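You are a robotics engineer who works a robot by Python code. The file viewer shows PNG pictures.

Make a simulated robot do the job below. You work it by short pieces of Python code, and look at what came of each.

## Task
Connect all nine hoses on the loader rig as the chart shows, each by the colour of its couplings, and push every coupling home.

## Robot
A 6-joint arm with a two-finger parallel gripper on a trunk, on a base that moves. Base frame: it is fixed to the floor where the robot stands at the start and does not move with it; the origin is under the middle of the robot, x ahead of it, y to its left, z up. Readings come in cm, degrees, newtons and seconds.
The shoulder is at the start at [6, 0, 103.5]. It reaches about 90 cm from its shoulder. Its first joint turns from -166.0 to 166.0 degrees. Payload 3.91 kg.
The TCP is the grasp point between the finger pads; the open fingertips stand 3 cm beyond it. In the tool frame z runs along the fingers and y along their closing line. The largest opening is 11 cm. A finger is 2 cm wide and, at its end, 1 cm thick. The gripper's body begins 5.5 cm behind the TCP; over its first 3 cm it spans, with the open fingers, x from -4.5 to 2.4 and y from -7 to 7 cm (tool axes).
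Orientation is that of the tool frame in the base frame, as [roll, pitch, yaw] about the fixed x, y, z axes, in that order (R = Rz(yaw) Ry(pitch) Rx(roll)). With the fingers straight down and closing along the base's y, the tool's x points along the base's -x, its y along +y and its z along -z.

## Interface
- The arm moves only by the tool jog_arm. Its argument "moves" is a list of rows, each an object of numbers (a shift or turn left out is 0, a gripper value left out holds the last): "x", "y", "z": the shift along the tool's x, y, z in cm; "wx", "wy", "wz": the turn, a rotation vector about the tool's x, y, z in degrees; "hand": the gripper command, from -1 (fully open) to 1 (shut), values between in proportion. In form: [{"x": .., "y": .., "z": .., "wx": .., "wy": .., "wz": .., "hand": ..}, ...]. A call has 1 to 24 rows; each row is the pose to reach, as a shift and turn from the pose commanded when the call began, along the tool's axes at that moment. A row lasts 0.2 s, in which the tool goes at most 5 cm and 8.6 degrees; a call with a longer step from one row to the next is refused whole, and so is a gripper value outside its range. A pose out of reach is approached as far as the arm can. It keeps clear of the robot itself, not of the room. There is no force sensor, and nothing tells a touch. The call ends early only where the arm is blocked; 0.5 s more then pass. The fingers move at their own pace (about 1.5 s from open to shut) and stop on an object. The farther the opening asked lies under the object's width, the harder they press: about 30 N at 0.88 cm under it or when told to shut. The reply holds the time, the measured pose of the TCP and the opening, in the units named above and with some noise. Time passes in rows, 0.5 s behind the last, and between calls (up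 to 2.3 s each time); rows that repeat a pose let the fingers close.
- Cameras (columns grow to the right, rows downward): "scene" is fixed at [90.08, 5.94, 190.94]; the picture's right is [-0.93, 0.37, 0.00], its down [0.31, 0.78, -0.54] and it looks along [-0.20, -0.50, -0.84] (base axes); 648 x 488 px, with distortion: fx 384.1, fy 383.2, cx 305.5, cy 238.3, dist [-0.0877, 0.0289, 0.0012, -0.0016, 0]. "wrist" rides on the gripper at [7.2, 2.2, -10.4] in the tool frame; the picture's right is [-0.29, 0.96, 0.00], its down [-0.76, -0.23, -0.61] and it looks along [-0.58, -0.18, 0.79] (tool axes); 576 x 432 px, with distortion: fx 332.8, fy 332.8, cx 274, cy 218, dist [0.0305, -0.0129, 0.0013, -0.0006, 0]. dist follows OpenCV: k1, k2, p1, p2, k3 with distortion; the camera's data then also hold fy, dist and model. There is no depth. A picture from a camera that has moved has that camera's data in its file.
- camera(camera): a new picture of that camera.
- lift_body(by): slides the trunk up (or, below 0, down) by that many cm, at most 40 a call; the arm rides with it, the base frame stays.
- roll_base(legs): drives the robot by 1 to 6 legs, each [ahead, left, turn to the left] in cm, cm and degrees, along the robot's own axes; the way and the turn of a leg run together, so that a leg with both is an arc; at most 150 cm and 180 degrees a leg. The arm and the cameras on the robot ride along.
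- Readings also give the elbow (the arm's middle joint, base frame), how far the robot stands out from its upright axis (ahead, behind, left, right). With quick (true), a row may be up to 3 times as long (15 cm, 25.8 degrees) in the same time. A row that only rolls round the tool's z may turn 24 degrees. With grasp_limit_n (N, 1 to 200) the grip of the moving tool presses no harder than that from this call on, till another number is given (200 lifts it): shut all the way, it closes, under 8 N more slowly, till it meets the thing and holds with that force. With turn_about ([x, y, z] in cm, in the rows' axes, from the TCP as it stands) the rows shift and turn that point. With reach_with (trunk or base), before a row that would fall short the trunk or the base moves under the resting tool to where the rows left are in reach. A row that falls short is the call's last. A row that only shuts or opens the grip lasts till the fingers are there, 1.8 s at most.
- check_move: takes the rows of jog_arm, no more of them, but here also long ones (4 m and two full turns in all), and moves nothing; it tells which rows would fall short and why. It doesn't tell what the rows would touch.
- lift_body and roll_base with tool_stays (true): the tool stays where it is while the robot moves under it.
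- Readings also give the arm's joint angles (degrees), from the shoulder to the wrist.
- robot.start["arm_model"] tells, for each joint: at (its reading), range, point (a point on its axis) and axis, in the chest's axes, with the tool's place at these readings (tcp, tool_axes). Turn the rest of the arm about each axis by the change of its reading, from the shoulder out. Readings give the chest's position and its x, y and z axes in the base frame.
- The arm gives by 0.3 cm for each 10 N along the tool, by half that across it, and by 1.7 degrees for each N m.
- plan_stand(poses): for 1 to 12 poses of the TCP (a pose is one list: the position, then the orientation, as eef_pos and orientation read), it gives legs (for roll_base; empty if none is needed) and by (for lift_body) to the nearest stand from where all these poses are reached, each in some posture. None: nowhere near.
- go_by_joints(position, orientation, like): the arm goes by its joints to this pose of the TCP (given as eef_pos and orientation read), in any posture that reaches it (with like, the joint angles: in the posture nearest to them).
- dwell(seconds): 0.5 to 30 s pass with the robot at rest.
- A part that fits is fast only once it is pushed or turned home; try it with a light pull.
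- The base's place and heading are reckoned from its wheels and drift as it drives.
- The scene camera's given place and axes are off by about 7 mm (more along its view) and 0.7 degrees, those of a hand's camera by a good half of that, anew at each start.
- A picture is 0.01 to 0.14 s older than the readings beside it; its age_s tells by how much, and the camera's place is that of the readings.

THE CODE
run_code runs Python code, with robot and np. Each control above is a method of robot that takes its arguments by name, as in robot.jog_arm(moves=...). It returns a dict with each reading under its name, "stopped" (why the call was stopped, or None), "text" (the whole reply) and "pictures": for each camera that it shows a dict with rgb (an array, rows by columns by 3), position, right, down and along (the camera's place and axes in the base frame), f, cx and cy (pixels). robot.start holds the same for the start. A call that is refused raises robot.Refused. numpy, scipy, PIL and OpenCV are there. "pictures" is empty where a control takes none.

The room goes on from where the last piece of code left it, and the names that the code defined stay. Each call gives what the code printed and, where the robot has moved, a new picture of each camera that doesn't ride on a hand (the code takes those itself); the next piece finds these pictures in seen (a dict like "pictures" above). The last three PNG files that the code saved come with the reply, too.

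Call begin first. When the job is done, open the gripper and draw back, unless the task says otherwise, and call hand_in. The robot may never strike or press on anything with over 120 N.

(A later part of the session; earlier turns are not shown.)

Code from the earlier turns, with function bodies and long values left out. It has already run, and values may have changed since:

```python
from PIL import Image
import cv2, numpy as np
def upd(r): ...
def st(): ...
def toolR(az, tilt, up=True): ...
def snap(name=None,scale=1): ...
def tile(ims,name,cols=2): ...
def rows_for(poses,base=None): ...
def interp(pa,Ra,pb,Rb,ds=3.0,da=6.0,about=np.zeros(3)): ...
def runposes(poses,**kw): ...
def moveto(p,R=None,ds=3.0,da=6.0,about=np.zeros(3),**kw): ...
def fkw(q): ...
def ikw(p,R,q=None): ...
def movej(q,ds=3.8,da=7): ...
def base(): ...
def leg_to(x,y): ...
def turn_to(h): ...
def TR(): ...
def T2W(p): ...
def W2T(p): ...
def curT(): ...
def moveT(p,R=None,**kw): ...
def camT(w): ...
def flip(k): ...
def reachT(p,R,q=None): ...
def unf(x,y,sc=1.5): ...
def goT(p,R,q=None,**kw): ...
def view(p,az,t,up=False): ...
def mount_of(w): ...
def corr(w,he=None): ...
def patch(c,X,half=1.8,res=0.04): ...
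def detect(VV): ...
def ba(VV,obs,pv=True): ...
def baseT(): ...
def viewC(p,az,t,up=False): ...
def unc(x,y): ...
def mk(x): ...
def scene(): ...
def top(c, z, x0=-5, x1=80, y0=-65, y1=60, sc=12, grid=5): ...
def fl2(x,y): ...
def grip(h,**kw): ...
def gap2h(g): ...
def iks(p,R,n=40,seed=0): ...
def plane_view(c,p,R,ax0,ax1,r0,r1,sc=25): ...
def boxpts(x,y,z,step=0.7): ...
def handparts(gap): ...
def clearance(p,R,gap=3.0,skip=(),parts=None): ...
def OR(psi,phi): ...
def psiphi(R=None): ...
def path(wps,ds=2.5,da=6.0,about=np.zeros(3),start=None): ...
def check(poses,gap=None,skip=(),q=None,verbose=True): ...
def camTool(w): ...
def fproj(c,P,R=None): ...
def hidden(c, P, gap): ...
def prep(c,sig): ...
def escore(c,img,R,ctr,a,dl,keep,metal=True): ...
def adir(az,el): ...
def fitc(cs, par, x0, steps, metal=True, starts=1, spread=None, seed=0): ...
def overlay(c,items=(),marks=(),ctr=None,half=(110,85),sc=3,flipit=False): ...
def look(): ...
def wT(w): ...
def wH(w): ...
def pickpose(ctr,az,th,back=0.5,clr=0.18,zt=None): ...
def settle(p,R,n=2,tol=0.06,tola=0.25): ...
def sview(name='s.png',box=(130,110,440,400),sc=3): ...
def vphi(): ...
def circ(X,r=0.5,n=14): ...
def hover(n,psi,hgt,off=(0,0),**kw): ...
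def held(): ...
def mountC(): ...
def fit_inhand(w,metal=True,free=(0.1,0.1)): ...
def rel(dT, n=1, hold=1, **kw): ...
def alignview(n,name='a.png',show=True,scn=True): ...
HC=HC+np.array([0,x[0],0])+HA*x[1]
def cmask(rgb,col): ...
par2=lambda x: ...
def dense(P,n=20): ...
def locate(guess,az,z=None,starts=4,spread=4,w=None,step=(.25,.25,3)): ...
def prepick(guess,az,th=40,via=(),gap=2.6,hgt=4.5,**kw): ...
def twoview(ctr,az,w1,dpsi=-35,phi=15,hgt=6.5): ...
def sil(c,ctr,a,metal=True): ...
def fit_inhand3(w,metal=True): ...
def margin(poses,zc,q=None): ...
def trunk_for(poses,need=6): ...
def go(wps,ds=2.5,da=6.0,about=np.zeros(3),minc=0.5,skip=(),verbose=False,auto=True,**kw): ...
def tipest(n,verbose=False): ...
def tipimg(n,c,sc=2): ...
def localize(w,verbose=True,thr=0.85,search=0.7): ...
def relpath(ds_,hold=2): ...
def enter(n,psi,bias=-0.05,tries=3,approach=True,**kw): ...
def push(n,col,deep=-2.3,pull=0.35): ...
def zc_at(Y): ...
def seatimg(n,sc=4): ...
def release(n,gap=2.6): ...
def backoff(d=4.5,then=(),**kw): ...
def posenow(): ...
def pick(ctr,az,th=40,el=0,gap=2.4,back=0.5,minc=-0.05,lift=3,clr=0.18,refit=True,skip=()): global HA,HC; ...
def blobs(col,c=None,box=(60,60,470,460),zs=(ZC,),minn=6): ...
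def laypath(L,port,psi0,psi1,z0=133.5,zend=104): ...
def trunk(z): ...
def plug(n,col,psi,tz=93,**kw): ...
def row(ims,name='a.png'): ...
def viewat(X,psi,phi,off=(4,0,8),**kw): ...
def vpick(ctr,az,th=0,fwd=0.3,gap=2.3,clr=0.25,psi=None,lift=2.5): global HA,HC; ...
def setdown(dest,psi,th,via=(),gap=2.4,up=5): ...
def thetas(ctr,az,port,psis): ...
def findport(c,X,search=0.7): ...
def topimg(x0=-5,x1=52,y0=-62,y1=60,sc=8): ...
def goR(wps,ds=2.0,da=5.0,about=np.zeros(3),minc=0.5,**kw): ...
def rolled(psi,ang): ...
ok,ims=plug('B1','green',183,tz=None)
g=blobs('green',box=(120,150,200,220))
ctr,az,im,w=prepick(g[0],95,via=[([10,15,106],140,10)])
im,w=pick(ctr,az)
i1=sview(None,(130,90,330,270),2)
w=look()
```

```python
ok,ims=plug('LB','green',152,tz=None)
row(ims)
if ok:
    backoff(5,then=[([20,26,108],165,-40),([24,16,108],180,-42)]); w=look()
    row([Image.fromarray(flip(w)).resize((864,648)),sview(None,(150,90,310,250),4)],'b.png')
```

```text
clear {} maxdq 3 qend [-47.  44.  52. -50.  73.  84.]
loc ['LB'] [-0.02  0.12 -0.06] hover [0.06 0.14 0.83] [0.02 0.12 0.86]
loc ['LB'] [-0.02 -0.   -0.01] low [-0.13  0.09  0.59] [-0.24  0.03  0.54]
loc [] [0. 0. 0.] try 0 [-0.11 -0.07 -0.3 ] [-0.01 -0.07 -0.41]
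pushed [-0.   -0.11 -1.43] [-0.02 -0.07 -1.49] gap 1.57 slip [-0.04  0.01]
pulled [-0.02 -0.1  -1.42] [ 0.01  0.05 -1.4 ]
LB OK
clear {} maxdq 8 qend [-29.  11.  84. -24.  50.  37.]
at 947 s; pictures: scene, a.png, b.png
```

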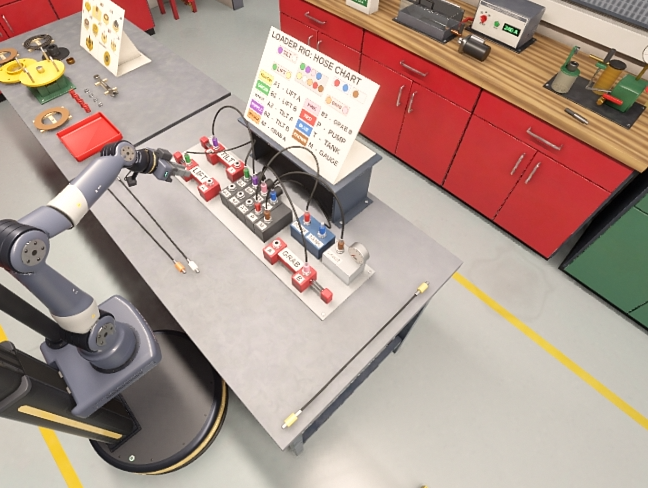

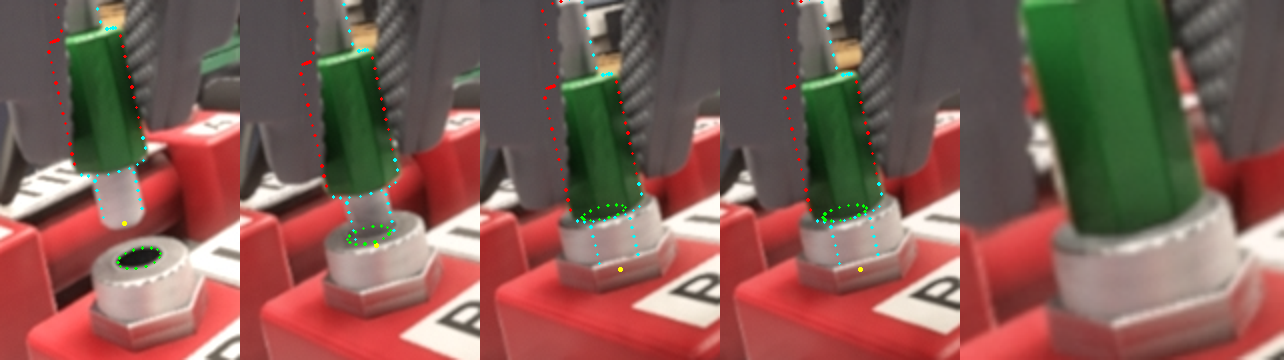

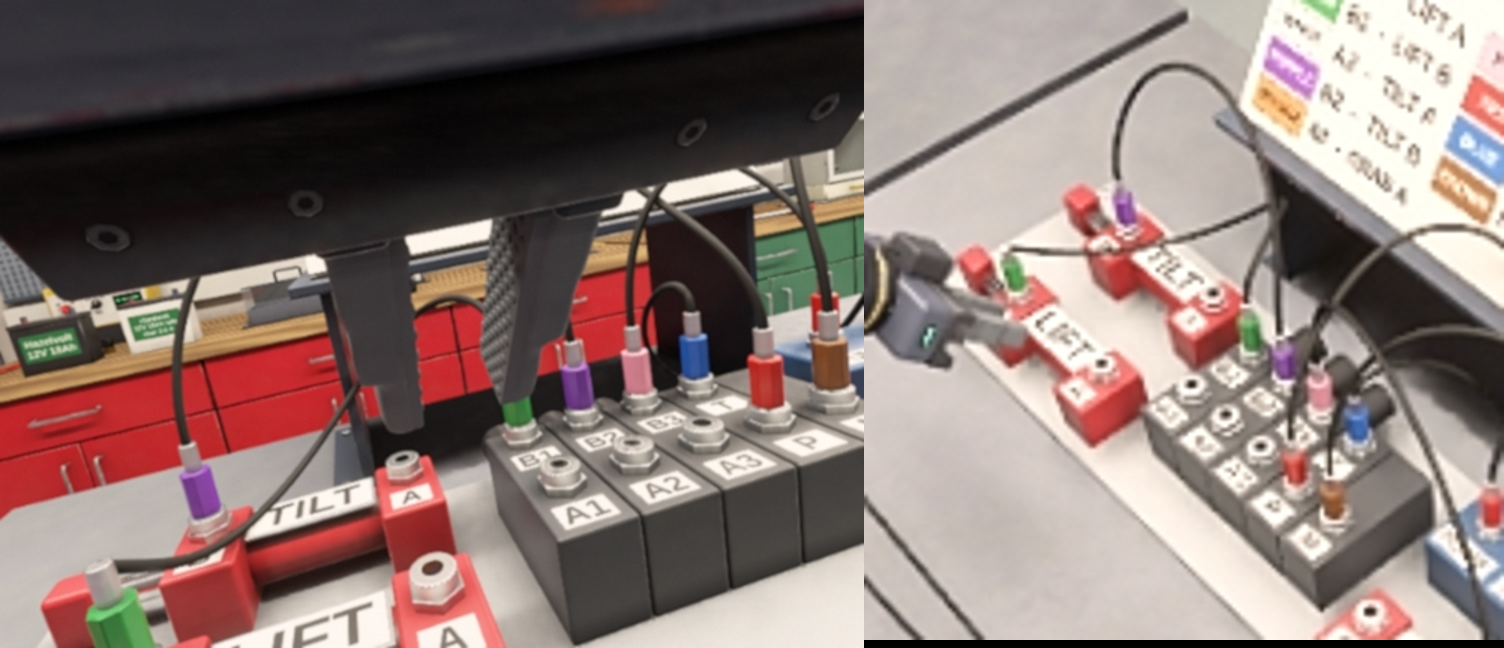

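```python
ctr,az,im,w=prepick([10.9,-2.8],270,via=[([14,6,106],220,0)])
row([im,Image.fromarray(w['rgb'])])
```

```text
clear {} maxdq 10 qend [-23.  15.  99. -37.  84. -58.]
located [10.87 -2.84 88.93] 268.5 score 4.62
at 954 s; pictures: scene, a.png
```

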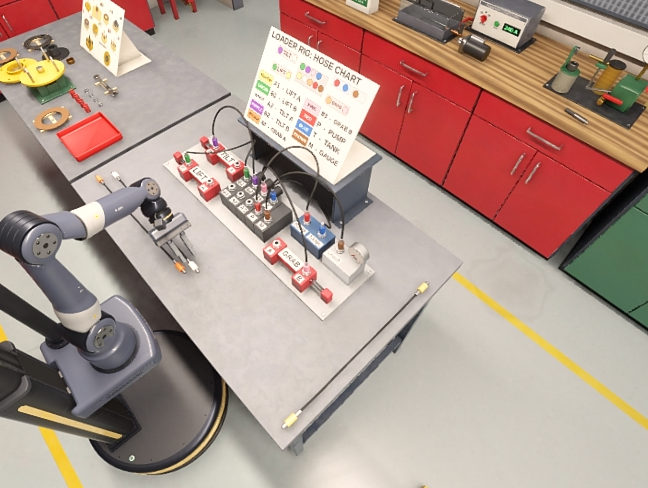

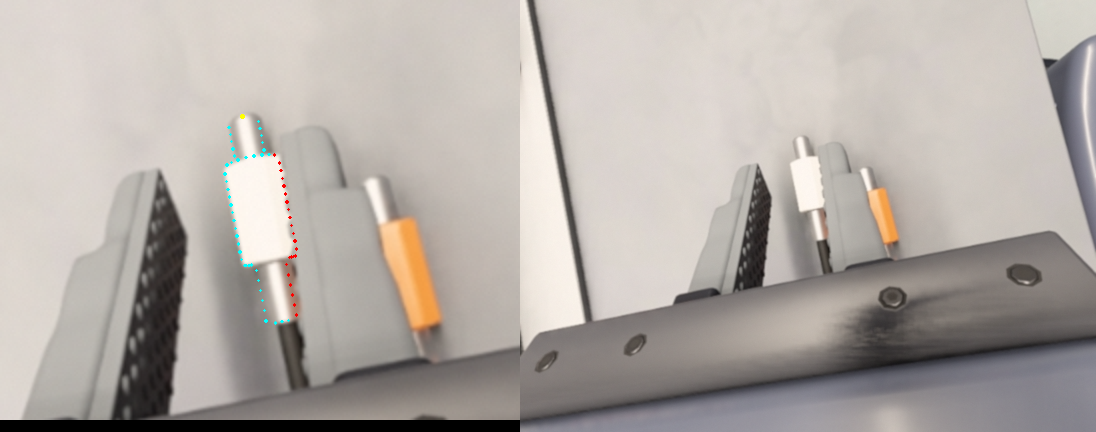

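```python
im,w=pick(ctr,az,gap=2.25)
go([([14,-12,92.5],272,40),([15,-23,92.5],272,40)],about=HC,ds=1.5,verbose=True); upd(robot.dwell(seconds=0.5))
go([([19,-12,103],255,10),([27,3,106],215,-40),([36,13,104],198,vphi()),([44.9,17.5,100.5],192,vphi())],about=HC,ds=1.5,verbose=True); upd(robot.dwell(seconds=1))
w=look(); print(fit_inhand(w,False),fit_inhand3(w,False))
row([im,sview(None,(110,90,330,290),2),Image.fromarray(flip(w))])
```

```text
located [10.87 -2.9  88.93] 268.9 score 4.9
 clear at pick {'fing': (0.06, 'table')}
 at pick [ 0.08  0.12 -0.07] [-0.08  0.09 -0.06]
 gap 1.61 inhand [-0.03 -0.15] 4.4 HC [-0.15  0.    2.84] vphi -49.6 fit3 [ 0.1   0.01 -5.47]
clear {} maxdq 2 qend [  9.  19.  97. -45.  62. -82.]
clear {} maxdq 6 qend [-18.  37.  62.  -7.  32.   9.]
(array([-0.06, -0.08]), np.float64(5.682610695178692)) (array([-0.23, -0.11, -2.56]), np.float64(5.7506396770477295))
at 976 s; pictures: scene, a.png
```

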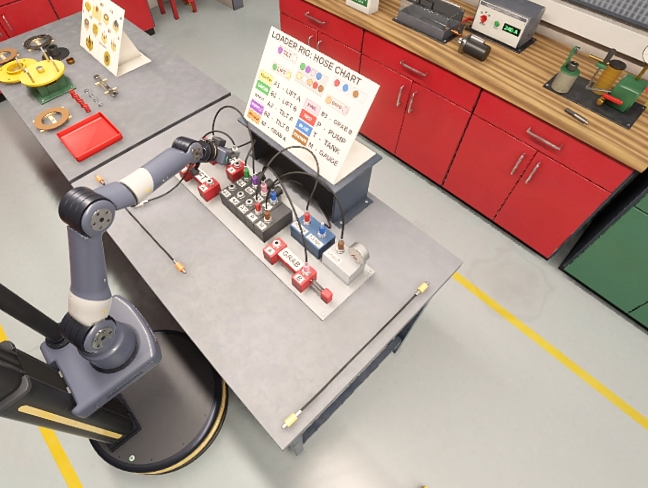

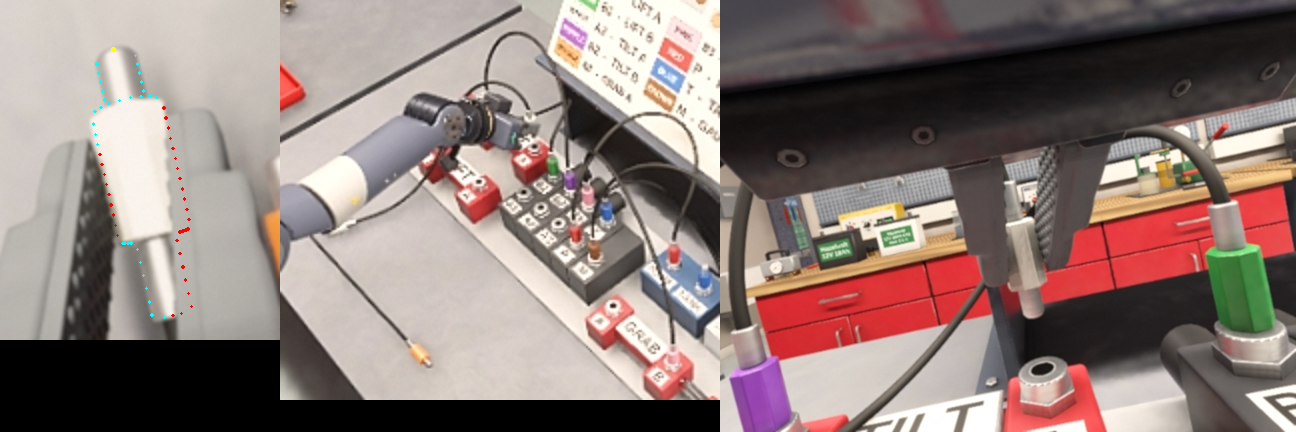

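```python
ok,ims=plug('TA','white',192,tz=None)
row(ims)
if ok:
    backoff(5,then=[([24,8,108],195,-40),([14,-14,108],210,-20)])
    row([sview(None,(100,95,300,275),3),topimg(-3,32,5,50,12)],'b.png')
```

```text
clear {} maxdq 1 qend [-18.  37.  63.  -7.  30.   9.]
loc ['TA'] [-0.07  0.08 -0.05] hover [-0.15  0.22  0.86] [-0.08  0.19  0.8 ]
loc ['TA'] [-0.05  0.04 -0.03] low [ 0.03 -0.01  0.4 ] [ 0.08 -0.03  0.34]
loc [] [0. 0. 0.] try 0 [-0.07 -0.01 -0.34] [ 0.02  0.01 -0.36]
pushed [-0.11 -0.06 -1.52] [-0.02 -0.02 -1.59] gap 1.61 slip [-0.05 -0.03]
pulled [-0.04  0.06 -1.4 ] [-0.12 -0.01 -1.37]
TA OK
clear {} maxdq 7 qend [ 27.   6.  82.  17.  82. -60.]
at 992 s; pictures: scene, a.png, b.png
```

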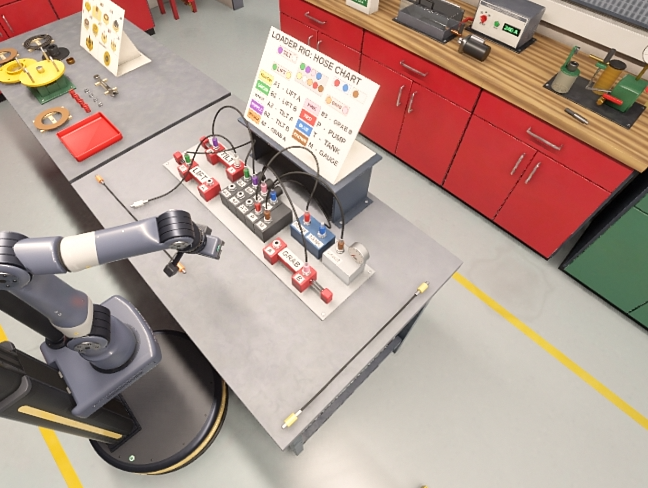

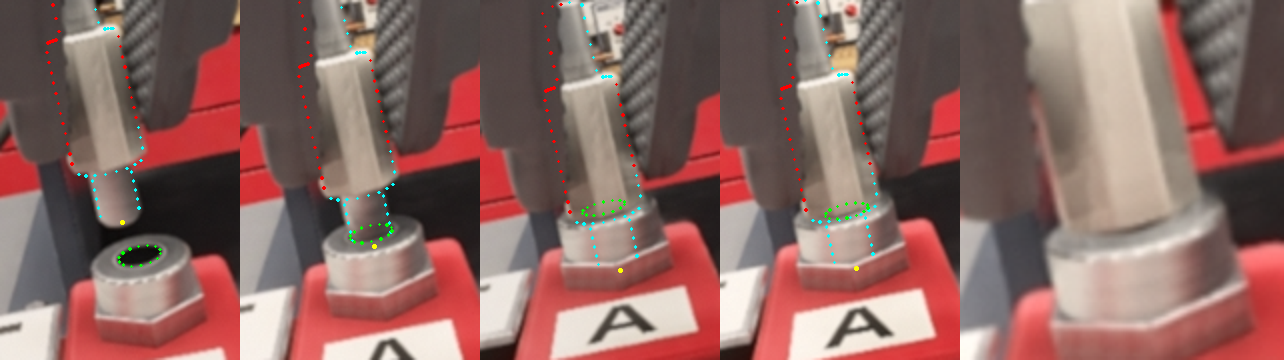

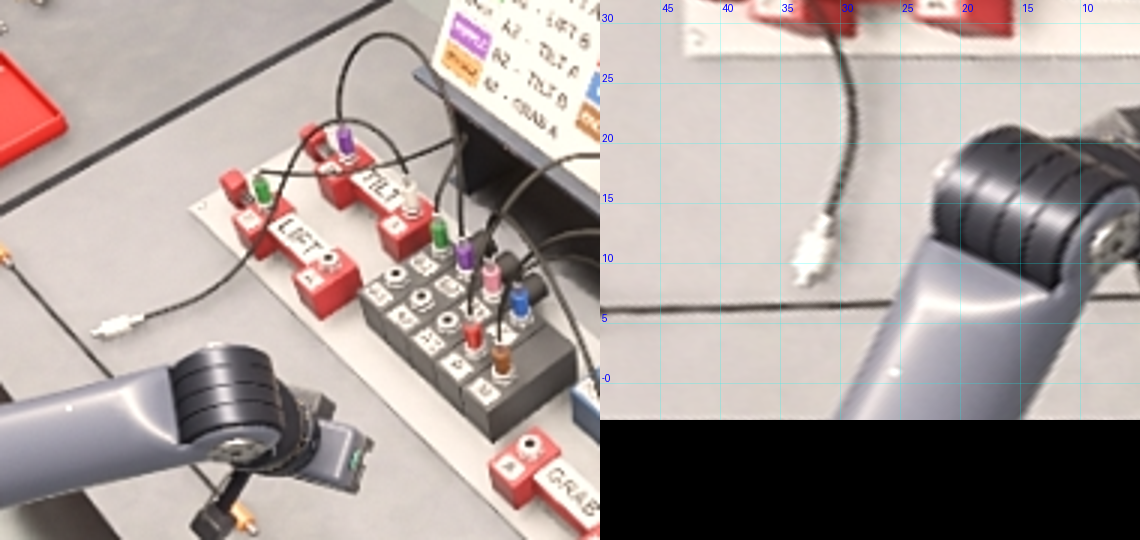

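```python
ctr,az,im,w=prepick([10.8,32.4],158,via=[([9,15,106],175,0)])
thetas(ctr,az,'A2',(165,180))
row([im,Image.fromarray(w['rgb'])])
```

```text
trunk 92.4 5.4 -> 102.0 17.2
clear {} maxdq 9 qend [-32.  49.  66.  31.  92.  46.]
located [10.97 31.81 88.93] 160.3 score 4.91
40 {} | [(165, {}), (180, {})]
35 {} | [(165, {}), (180, {})]
30 {} | [(165, {}), (180, {})]
at 1001 s; pictures: scene, a.png
```

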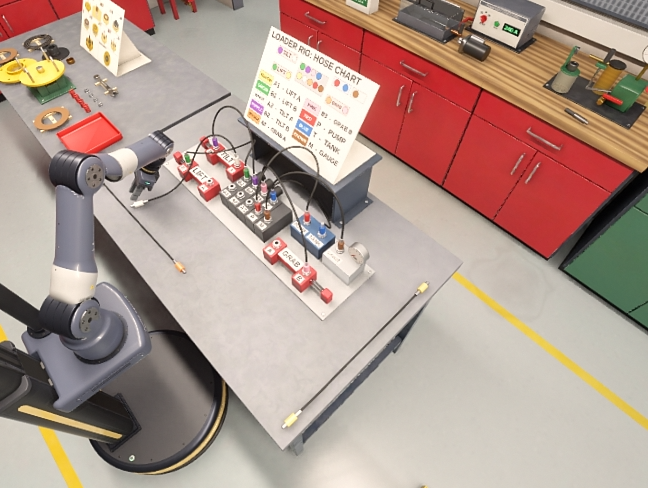

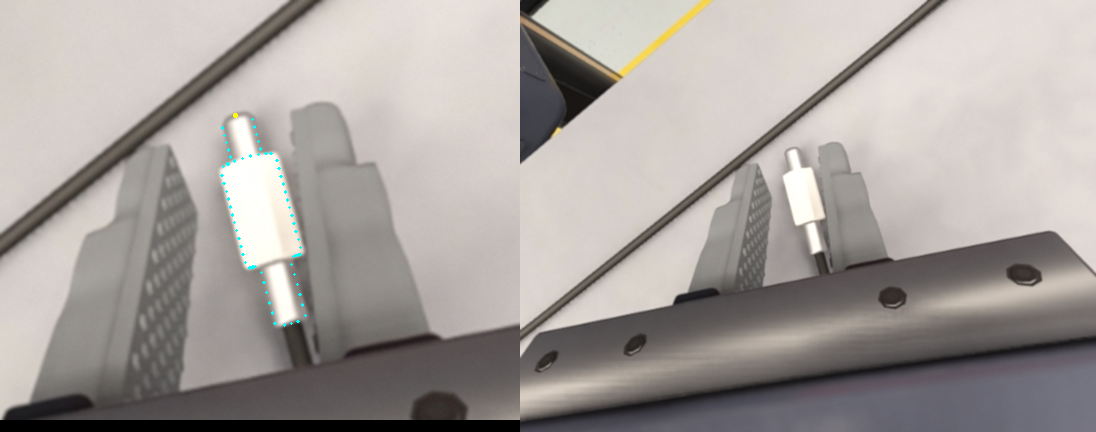

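```python
im,w=pick(ctr,az)
go([([12,27,99],165,5),([14,14,100],175,-10)],about=HC,ds=1.5,verbose=True); trunk(85)
go([([17,5,97],185,-35),([22,3,94],188,vphi()),([27.5,3,94],188,vphi())],about=HC,ds=1.5,verbose=True,auto=False); upd(robot.dwell(seconds=0.5))
i1=sview(None,(150,90,330,270),2)
go([([29,3.5,101.2],185,vphi()),([33,4.3,101],182,vphi())],about=HC,ds=1.5,verbose=True,auto=False); upd(robot.dwell(seconds=1))
w=look(); print(fit_inhand(w,False),fit_inhand3(w,False))
row([im,i1,sview(None,(150,90,330,270),2),Image.fromarray(flip(w))])
```

```text
located [10.97 31.93 88.93] 160.3 score 4.79
 clear at pick {'fing': (0.06, 'table')}
 at pick [-0.13  0.1  -0.05] [-0.18  0.08 -0.05]
 gap 1.6 inhand [-0.06  0.05] 3.85 HC [-0.19  0.    2.8 ] vphi -50.1 fit3 [-0.23 -0.04 -3.65]
clear {} maxdq 4 qend [-27.  14.  98.  -6.  60.  33.]
clear {} maxdq 6 qend [ -4.   7. 101.  11.  23. -13.]
clear {} maxdq 3 qend [-9. 12. 83. -7. 35.  9.]
(array([-0.06,  0.21]), np.float64(3.7359912395477295)) (array([  0.38,   0.17, -16.8 ]), np.float64(4.568715653921428))
at 1022 s; pictures: scene, a.png
```

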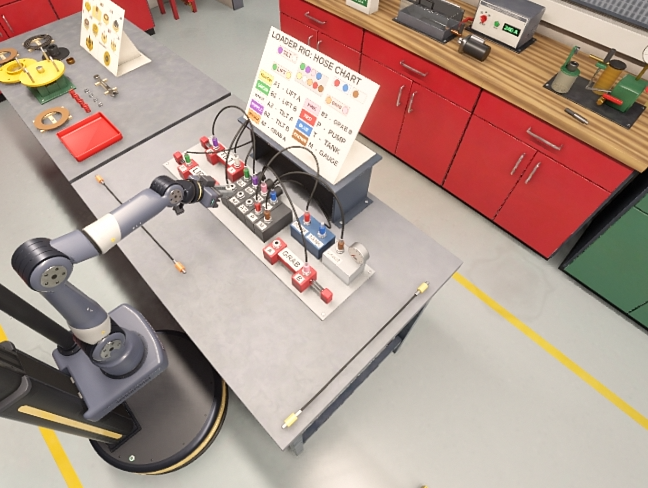

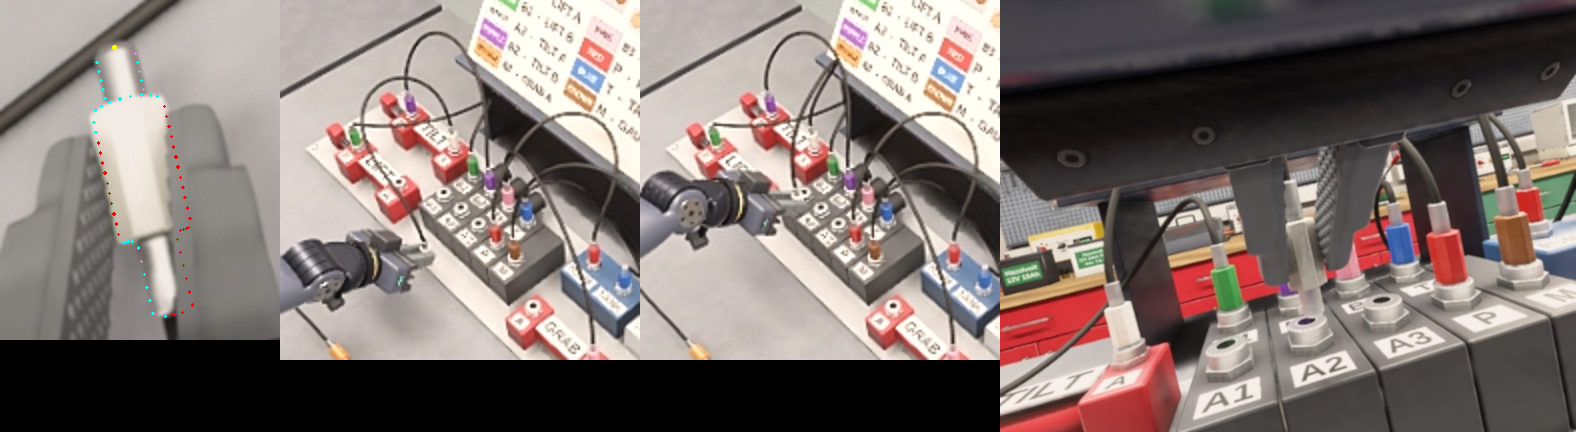

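```python
ok,ims=plug('A2','white',180,tz=None)
row(ims)
```

```text
clear {} maxdq 2 qend [-10.  18.  77. -10.  36.  13.]
loc ['A1', 'A3', 'A2'] [-0.02  0.02 -0.  ] hover [0.06 0.07 0.87] [0.11 0.16 0.79]
loc ['A1', 'A3', 'A2'] [-0.08 -0.04 -0.03] low [-0.02 -0.03  0.43] [ 0.05 -0.08  0.48]
loc ['A1', 'A3', 'A2'] [0.02 0.07 0.04] try 0 [-0.06 -0.   -0.37] [ 0.03  0.14 -0.48]
pushed [-0.17  0.1  -1.54] [ 0.09 -0.12 -1.43] gap 1.6 slip [-0.06  0.03]
pulled [ 0.09  0.04 -1.46] [-0.03 -0.06 -1.56]
A2 OK
at 1032 s; pictures: scene, a.png
```

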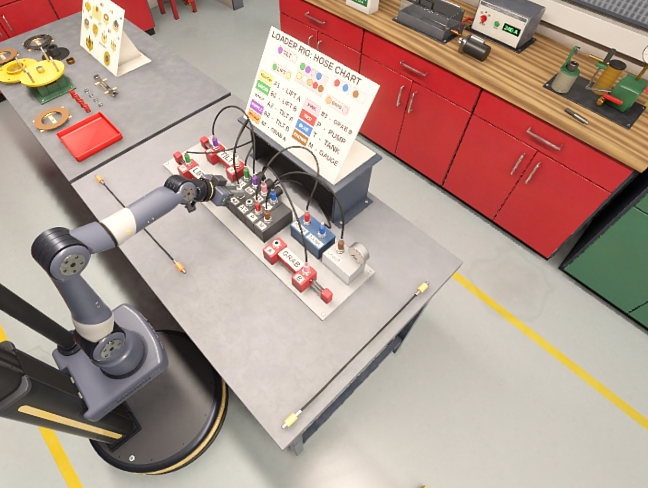

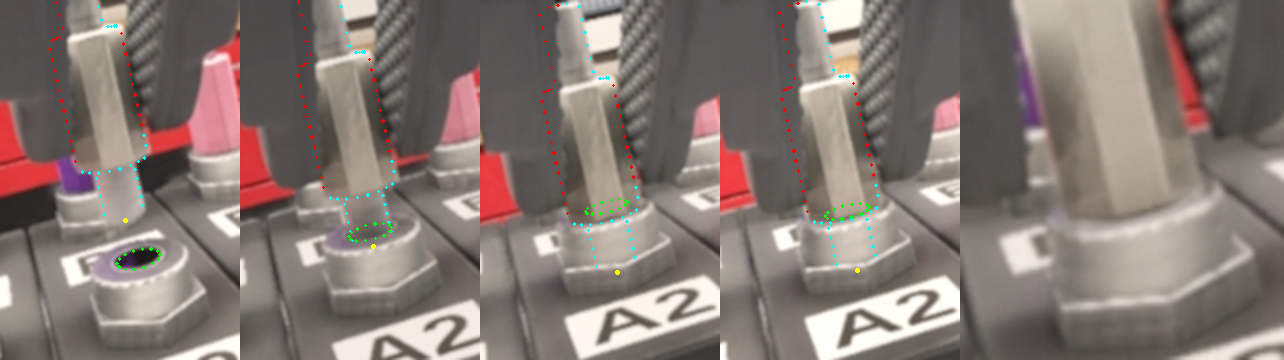

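```python
backoff(5,then=[([16,3,107],190,-25)])
ctr,az,im,w=prepick([7.5,-0.1],272)
row([im,sview(None,(150,95,370,315),2)])
```

```text
clear {} maxdq 6 qend [-7. -1. 79.  2. 77. -5.]
clear {} maxdq 5 qend [-30.   7.  96. -35.  96. -62.]
located [ 7.56 -0.14 88.93] 271.6 score 5.23
at 1042 s; pictures: scene, a.png
```

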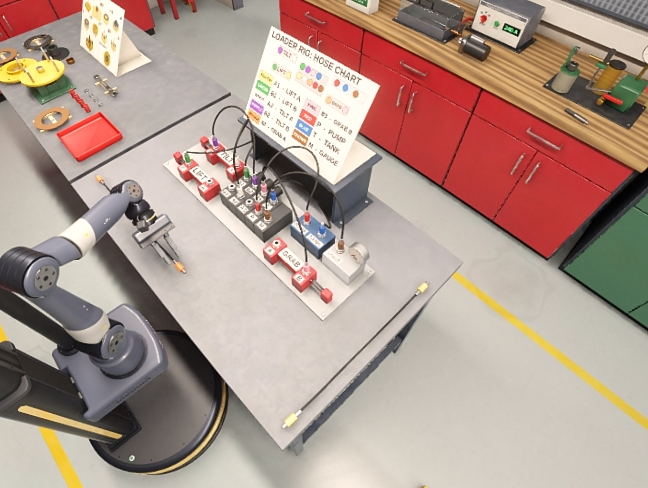

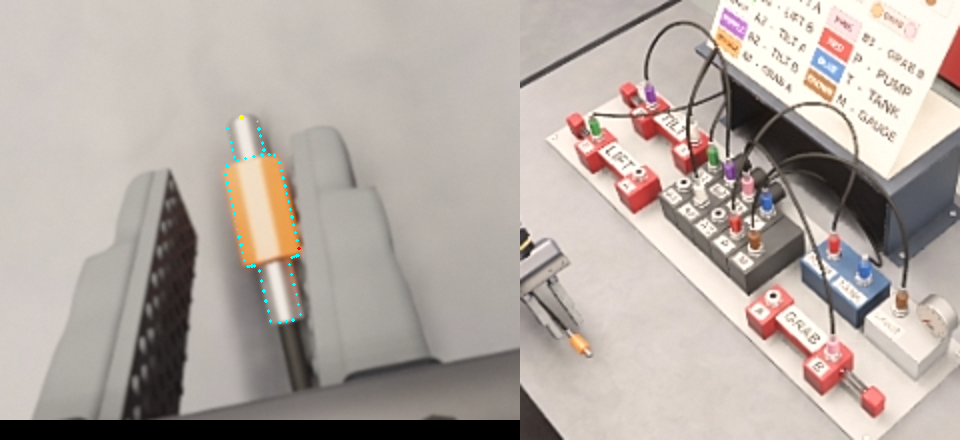

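```python
im,w=pick(ctr,az)
go([([10,-20,92.5],275,40),([13,-44,93],272,40)],about=HC,ds=2,verbose=True); upd(robot.dwell(seconds=0.5))
blobs('orange',box=(130,200,230,290))
go([([16,-35,101],250,10),([22,-25,103],210,-40),([28,-19,101.5],192,vphi()),([32.9,-17.5,100.3],188,vphi())],about=HC,ds=1.5,verbose=True); upd(robot.dwell(seconds=1))
w=look(); print(fit_inhand(w,False),fit_inhand3(w,False))
row([im,sview(None,(140,130,360,340),2),Image.fromarray(flip(w))])
```

```text
located [ 7.5  -0.02 88.93] 271.4 score 5.33
 clear at pick {'fing': (0.06, 'table')}
 at pick [ 0.1  -0.03 -0.03] [ 0.06 -0.05 -0.05]
 gap 1.61 inhand [-0.03  0.08] 4.89 HC [-0.07  0.    2.91] vphi -50.1 fit3 [-0.05 -0.01 -5.05]
clear {} maxdq 3 qend [  37.   24.   76.  -36.   57. -117.]
orange 36 168.0 247.8 [ 8.58  8.65 89.05]
trunk 85.4 5.7 -> 90.0 14.4
clear {} maxdq 5 qend [ 25.  21.  81.  41.  42. -57.]
(array([-0.03, -0.05]), np.float64(5.811272017161051)) (array([-0.27, -0.09, -3.39]), np.float64(5.902448558807373))
at 1065 s; pictures: scene, a.png
```

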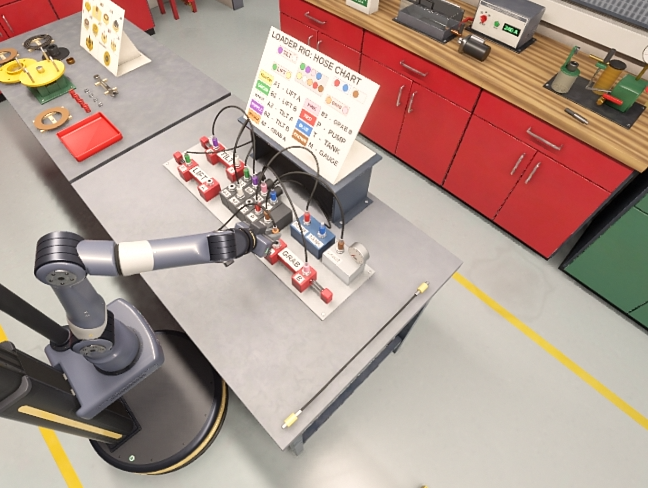

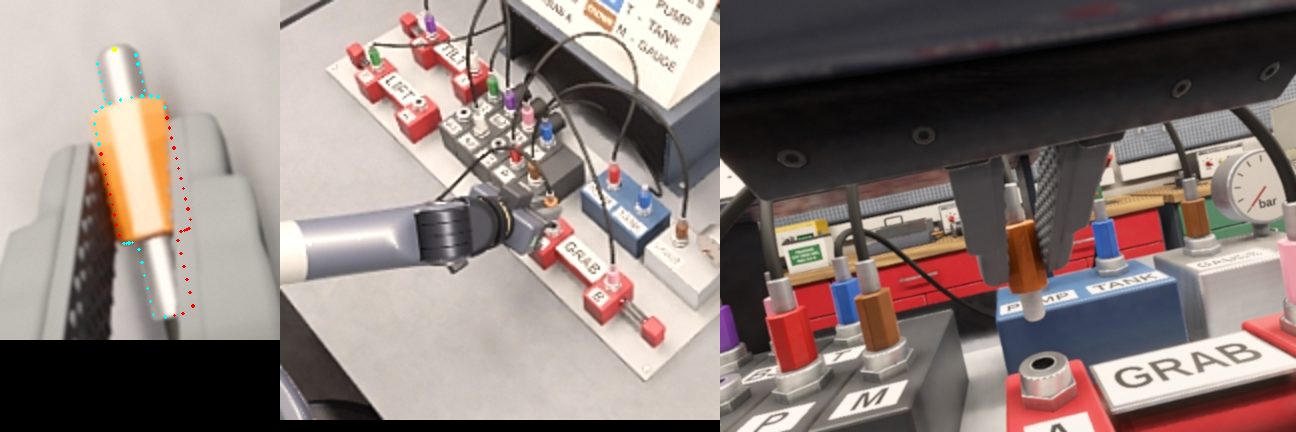

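```python
ok,ims=plug('GA','orange',188,tz=None)
if ok:
    backoff(5,then=[([16,-28,107],205,-30),([8,-38,108],230,-10)])
    ims.append(topimg(-3,37,-15,25,9))
row(ims); g=blobs('orange',box=(130,210,220,290))
```

```text
clear {} maxdq 2 qend [ 25.  21.  83.  43.  40. -59.]
loc ['GA'] [-0.13  0.03 -0.1 ] hover [-0.09 -0.04  0.83] [-0.03 -0.09  0.83]
loc ['GA'] [-0.12 -0.05 -0.11] low [-0.06 -0.04  0.46] [ 0.12 -0.06  0.54]
loc [] [0. 0. 0.] try 0 [ 0.08 -0.05 -0.14] [-0.04 -0.07 -0.15]
loc [] [0. 0. 0.] try 1 [ 0.05 -0.   -0.17] [-0.05 -0.   -0.28]
pushed [ 0.05  0.06 -1.46] [ 0.    0.02 -1.3 ] gap 1.61 slip [-0.03 -0.05]
pulled [ 0.02  0.12 -1.36] [-0.02  0.03 -1.42]
GA OK
clear {} maxdq 7 qend [  53.   30.   47.   10.  106. -102.]
orange 43 164.1 248.0 [ 7.61  9.48 89.05]
at 1085 s; pictures: scene, a.png
```

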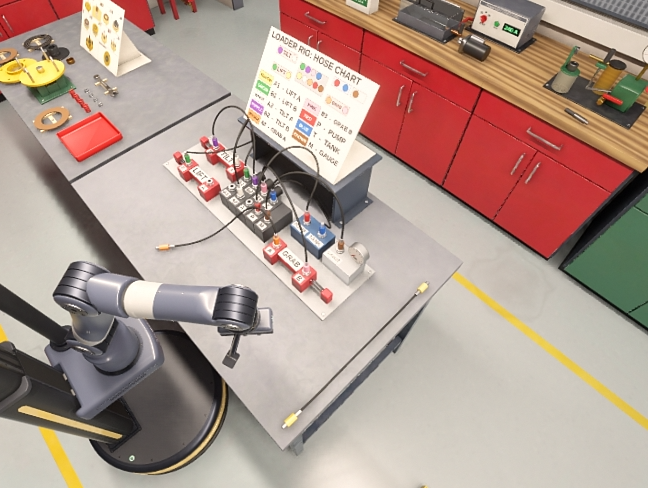

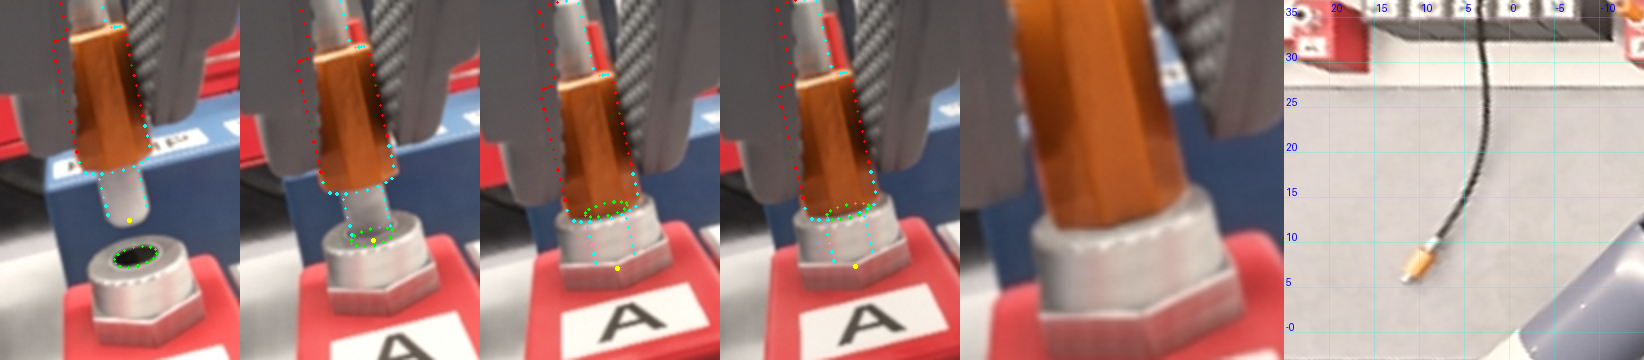

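```python
ctr,az,im0,w=prepick(g[0],140,via=[([5,-10,108],180,0)])
im,w=pick(ctr,az)
go([([13,7,94],140,0)],about=HC,ds=1.5,verbose=True); trunk(85)
go([([19,4,94],142,-35),([23,2,94],145,vphi()),([27.5,0,94],150,vphi())],about=HC,ds=1.5,verbose=True,auto=False); upd(robot.dwell(seconds=0.5))
i1=sview(None,(170,110,350,290),2)
go([([28.5,0,101],160,vphi()),([31.5,0,100.8],175,vphi())],about=HC,ds=1.5,verbose=True,auto=False); upd(robot.dwell(seconds=1))
w=look(); print(fit_inhand(w,False),fit_inhand3(w,False))
row([im,i1,sview(None,(170,110,350,290),2),Image.fromarray(flip(w))])
```

```text
trunk 89.9 3.6 -> 99.0 18.0
clear {} maxdq 9 qend [-3. 29. 94. 25. 89. 34.]
located [ 7.87  9.66 88.93] 144.7 score 5.37
located [ 7.75  9.69 88.93] 142.9 score 5.58
 clear at pick {'fing': (0.06, 'table')}
 at pick [ 0.05 -0.03  0.08] [ 0.22 -0.05 -0.02]
 gap 1.59 inhand [-0.03 -0.06] 5.25 HC [-0.1   0.    2.98] vphi -50.0 fit3 [-0.11 -0.02 -2.45]
clear {} maxdq 5 qend [-15.  16. 100.   0.  64.  53.]
clear {} maxdq 7 qend [-18.  12.  94. -50.  47.  73.]
clear {} maxdq 12 qend [ -6.   9.  85. -12.  37.  15.]
(array([-0.03, -0.04]), np.float64(5.760472679138184)) (array([-0.14, -0.08,  3.95]), np.float64(5.818774731953939))
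at 1112 s; pictures: scene, a.png
```

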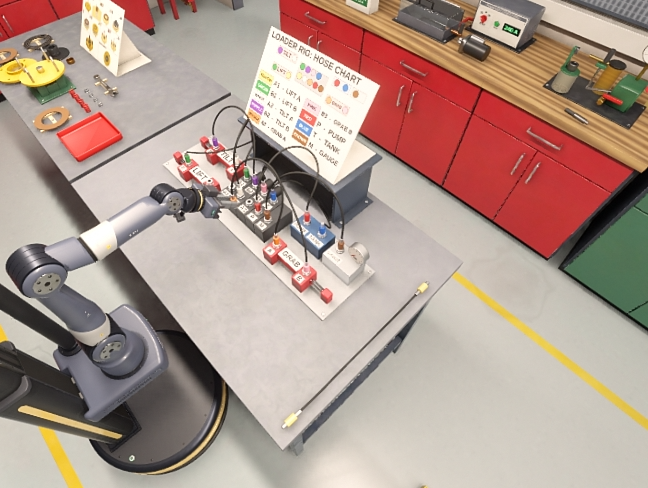

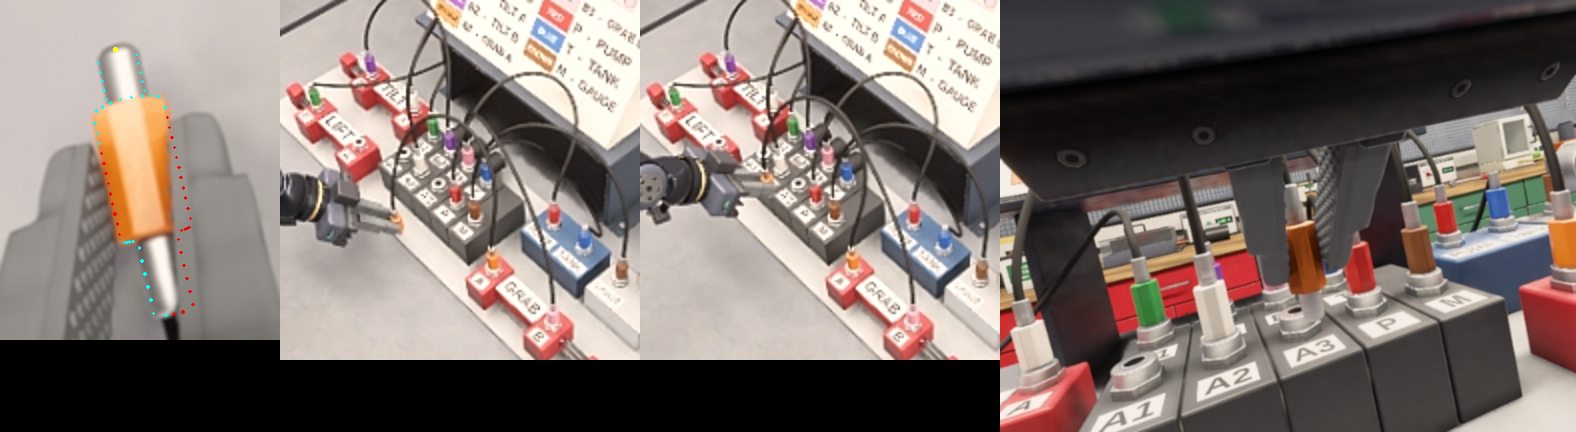

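```python
go([([36.5,0,100.6],180,vphi())],about=HC,ds=1.0,verbose=True,auto=False); upd(robot.dwell(seconds=0.5))
ok,ims=plug('A3','orange',180,tz=None)
row(ims)
```

```text
clear {'fing': (1.95, 'cA2')} maxdq 2 qend [-3. 17. 77. -2. 37.  2.]
clear {'fing': (1.94, 'cA2')} maxdq 1 qend [-3. 17. 77. -2. 36.  2.]
loc ['A1', 'A3'] [-0.01  0.04 -0.08] hover [0.02 0.13 0.82] [-0.02 -0.02  0.74]
loc ['A1', 'A3'] [0.02 0.06 0.08] low [-0.03 -0.01  0.42] [-0.18 -0.09  0.49]
loc ['A1', 'A3'] [-0.12  0.01  0.02] try 0 [-0.08 -0.07 -0.28] [-0.01 -0.09 -0.4 ]
pushed [ 0.04 -0.04 -1.4 ] [-0.03  0.02 -1.44] gap 1.59 slip [-0.03  0.07]
pulled [ 0.05 -0.04 -1.45] [ 0.04 -0.03 -1.48]
A3 OK
at 1123 s; pictures: scene, a.png
```

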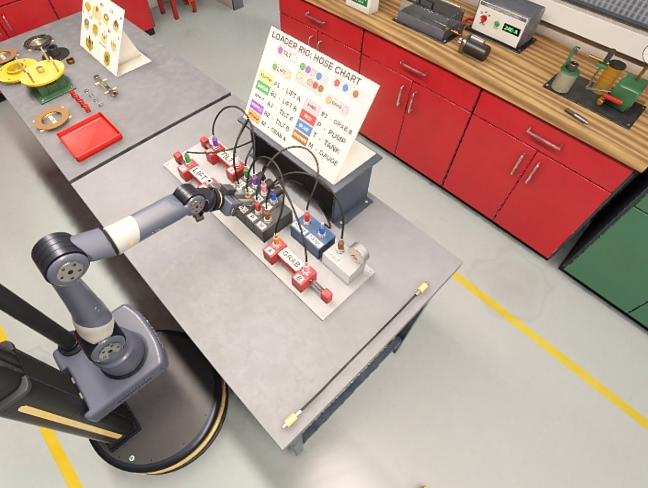

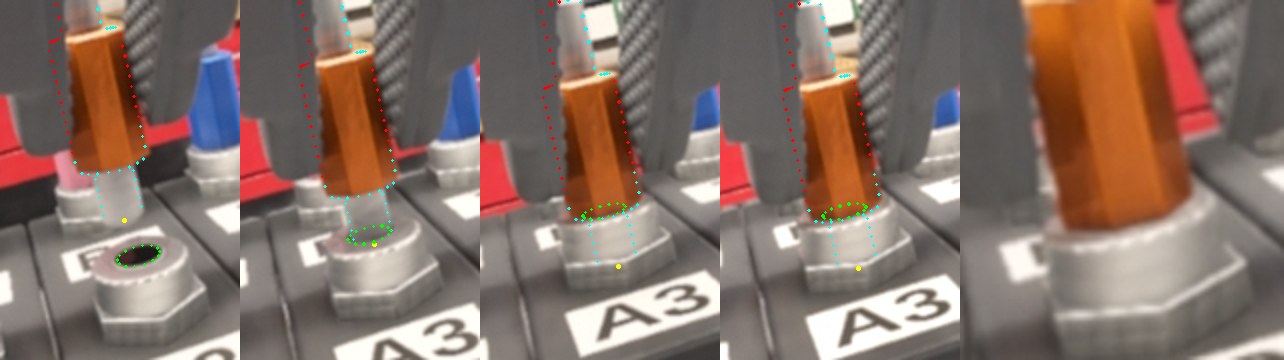

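```python
backoff(5,then=[([16,-2,107],190,-25)])
YP=[([3.3,-56,92],180,35),([0,-51,112],180,30),([-4,-44,126],175,25),([-4,-32,131],165,25),([0,-15,128],130,30),([8,5,115],100,35),([13,28,98],90,35),([14,42,93],90,35)]
f=np.array([56.3,-56.7]); 
for a_,b_ in zip(YP,YP[1:]):
    for t in np.linspace(0,1,40):
        h=np.array(a_[0])*(1-t)+np.array(b_[0])*t; L=53.3-0.08*(h[2]-89); d=np.sqrt(L**2-(h[2]-89)**2); v=f-h[:2]
        if np.linalg.norm(v)>d: f=h[:2]+v/np.linalg.norm(v)*d
    print(b_[0],f)
go([([6,-35,106],185,5)],verbose=True); trunk(113)
ctr,az,im,w=prepick([3.3,-56.2],180,th=35,hgt=4)
row([im,sview(None,(150,95,370,315),2)])
```

```text
clear {} maxdq 7 qend [  3.  -1.  78.   6.  78. -15.]
[0, -51, 112] [ 45.76 -55.98]
[-4, -44, 126] [ 28.99 -52.75]
[-4, -32, 131] [ 18.15 -47.48]
[0, -15, 128] [ 14.73 -42.93]
[8, 5, 115] [ 13.88 -38.74]
[13, 28, 98] [ 13.08 -23.8 ]
[14, 42, 93] [ 13.18 -10.82]
trunk 84.9 4.6 -> 90.0 13.9
clear {} maxdq 4 qend [ 46.  24.  58.  -4. 101. -54.]
clear {} maxdq 13 qend [ 53.  81.  21. -28.  99. -54.]
located [  3.09 -56.39  88.93] 178.3 score 5.73
at 1140 s; pictures: scene, a.png
```

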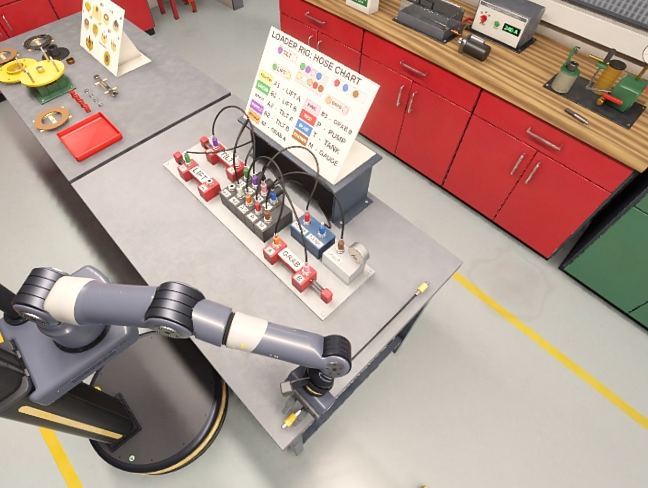

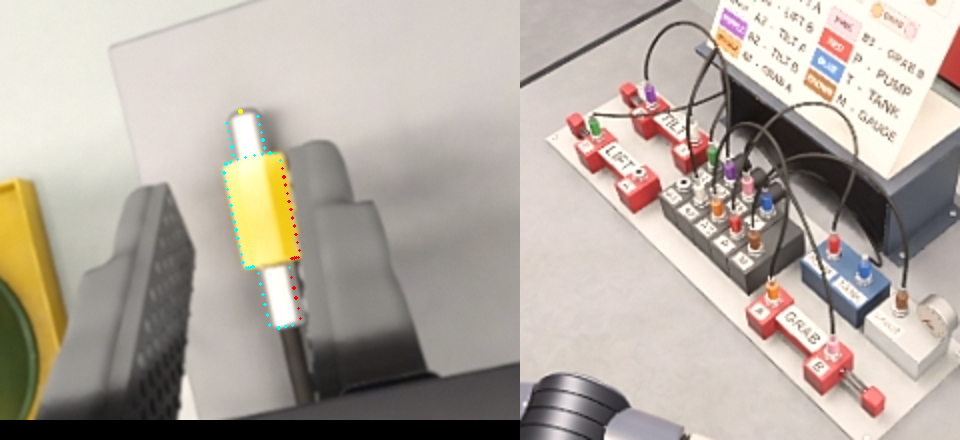

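```python
im,w=pick(ctr,az,th=36,lift=2)
YP=[([-1,-52,102],180,25),([-4,-48,114],182,10),([-5,-42,126],180,0),([-4,-32,130],165,0),([2,-15,127],125,15),([9,5,114],95,30),([13,28,98],90,36),([14,42,93],90,36)]
ps=path(YP,about=HC); print(check(ps),margin(ps,113.5)); row([im])
```

```text
located [  3.13 -56.41  88.93] 177.8 score 5.82
 clear at pick {'fing': (0.06, 'table')}
 at pick [-0.    0.08  0.01] [-0.01  0.07  0.05]
 gap 1.56 inhand [-0.03  0.08] 4.89 HC [-0.04  0.    2.97] vphi -53.8 fit3 [-0.14 -0.01 -3.21]
clear {} maxdq 9 qend [-41.  50.  86.  58.  33.  81.]
(np.True_, 3.96) 6.158531086621141
at 1148 s; pictures: scene, a.png
```

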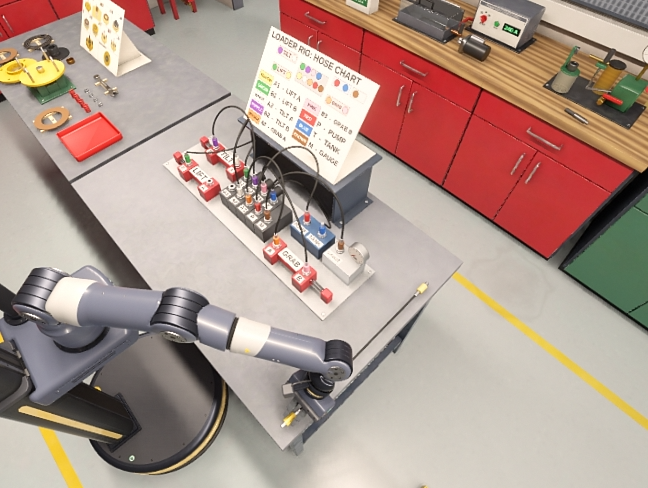

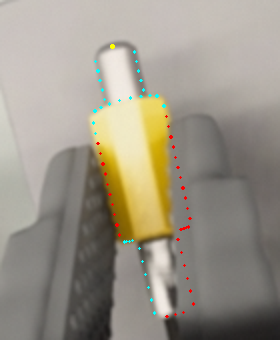

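```python
go(YP[:4],about=HC,ds=1.5,auto=False); upd(robot.dwell(seconds=1)); blobs('yellow',box=(230,280,440,440)); i1=sview(None,(160,230,440,450),2)
go(YP[4:],about=HC,ds=1.5,auto=False); upd(robot.dwell(seconds=1)); blobs('yellow',box=(160,230,440,440))
row([i1,sview(None,(90,130,370,350),2)])
```

```text
yellow 100 245.0 357.7 [  4.58 -36.44  89.05]
yellow 41 202.0 285.5 [  8.81 -10.3   89.05]
at 1174 s; pictures: scene, a.png
```

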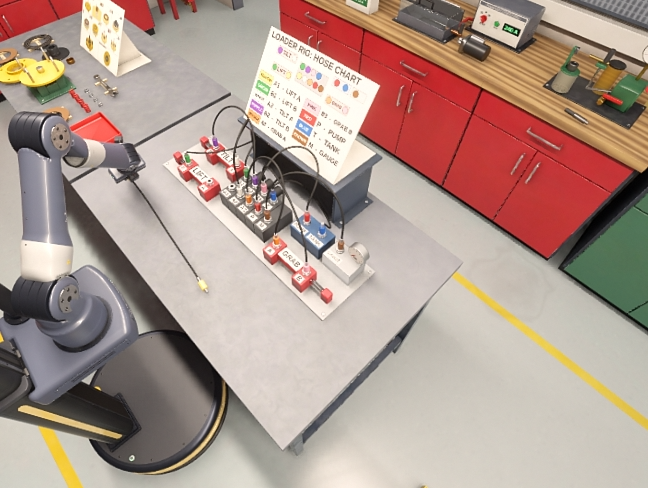

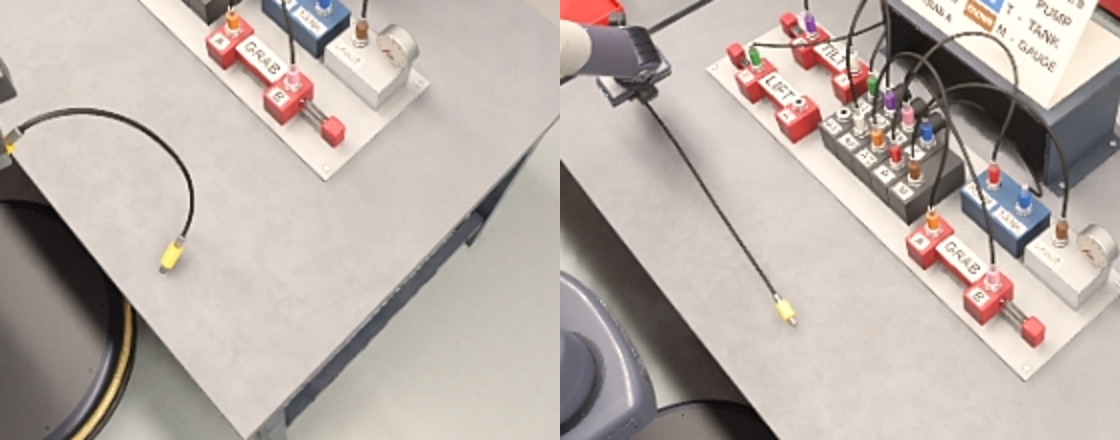

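```python
trunk(95)
go([([17,33,100],105,10),([25,24,102.5],135,-45),([32.9,17.5,100.3],152,vphi())],about=HC,ds=1.5,verbose=True); upd(robot.dwell(seconds=1))
w=look(); print(fit_inhand(w,False),fit_inhand3(w,False))
row([sview(None,(120,95,340,315),2),Image.fromarray(flip(w))])
```

```text
clear {} maxdq 5 qend [-37.  31.  77. -58.  58.  90.]
(array([ 0.  , -0.07]), np.float64(5.464351245335171)) (array([-0.28, -0.12,  0.13]), np.float64(5.702072892870222))
at 1185 s; pictures: scene, a.png
```

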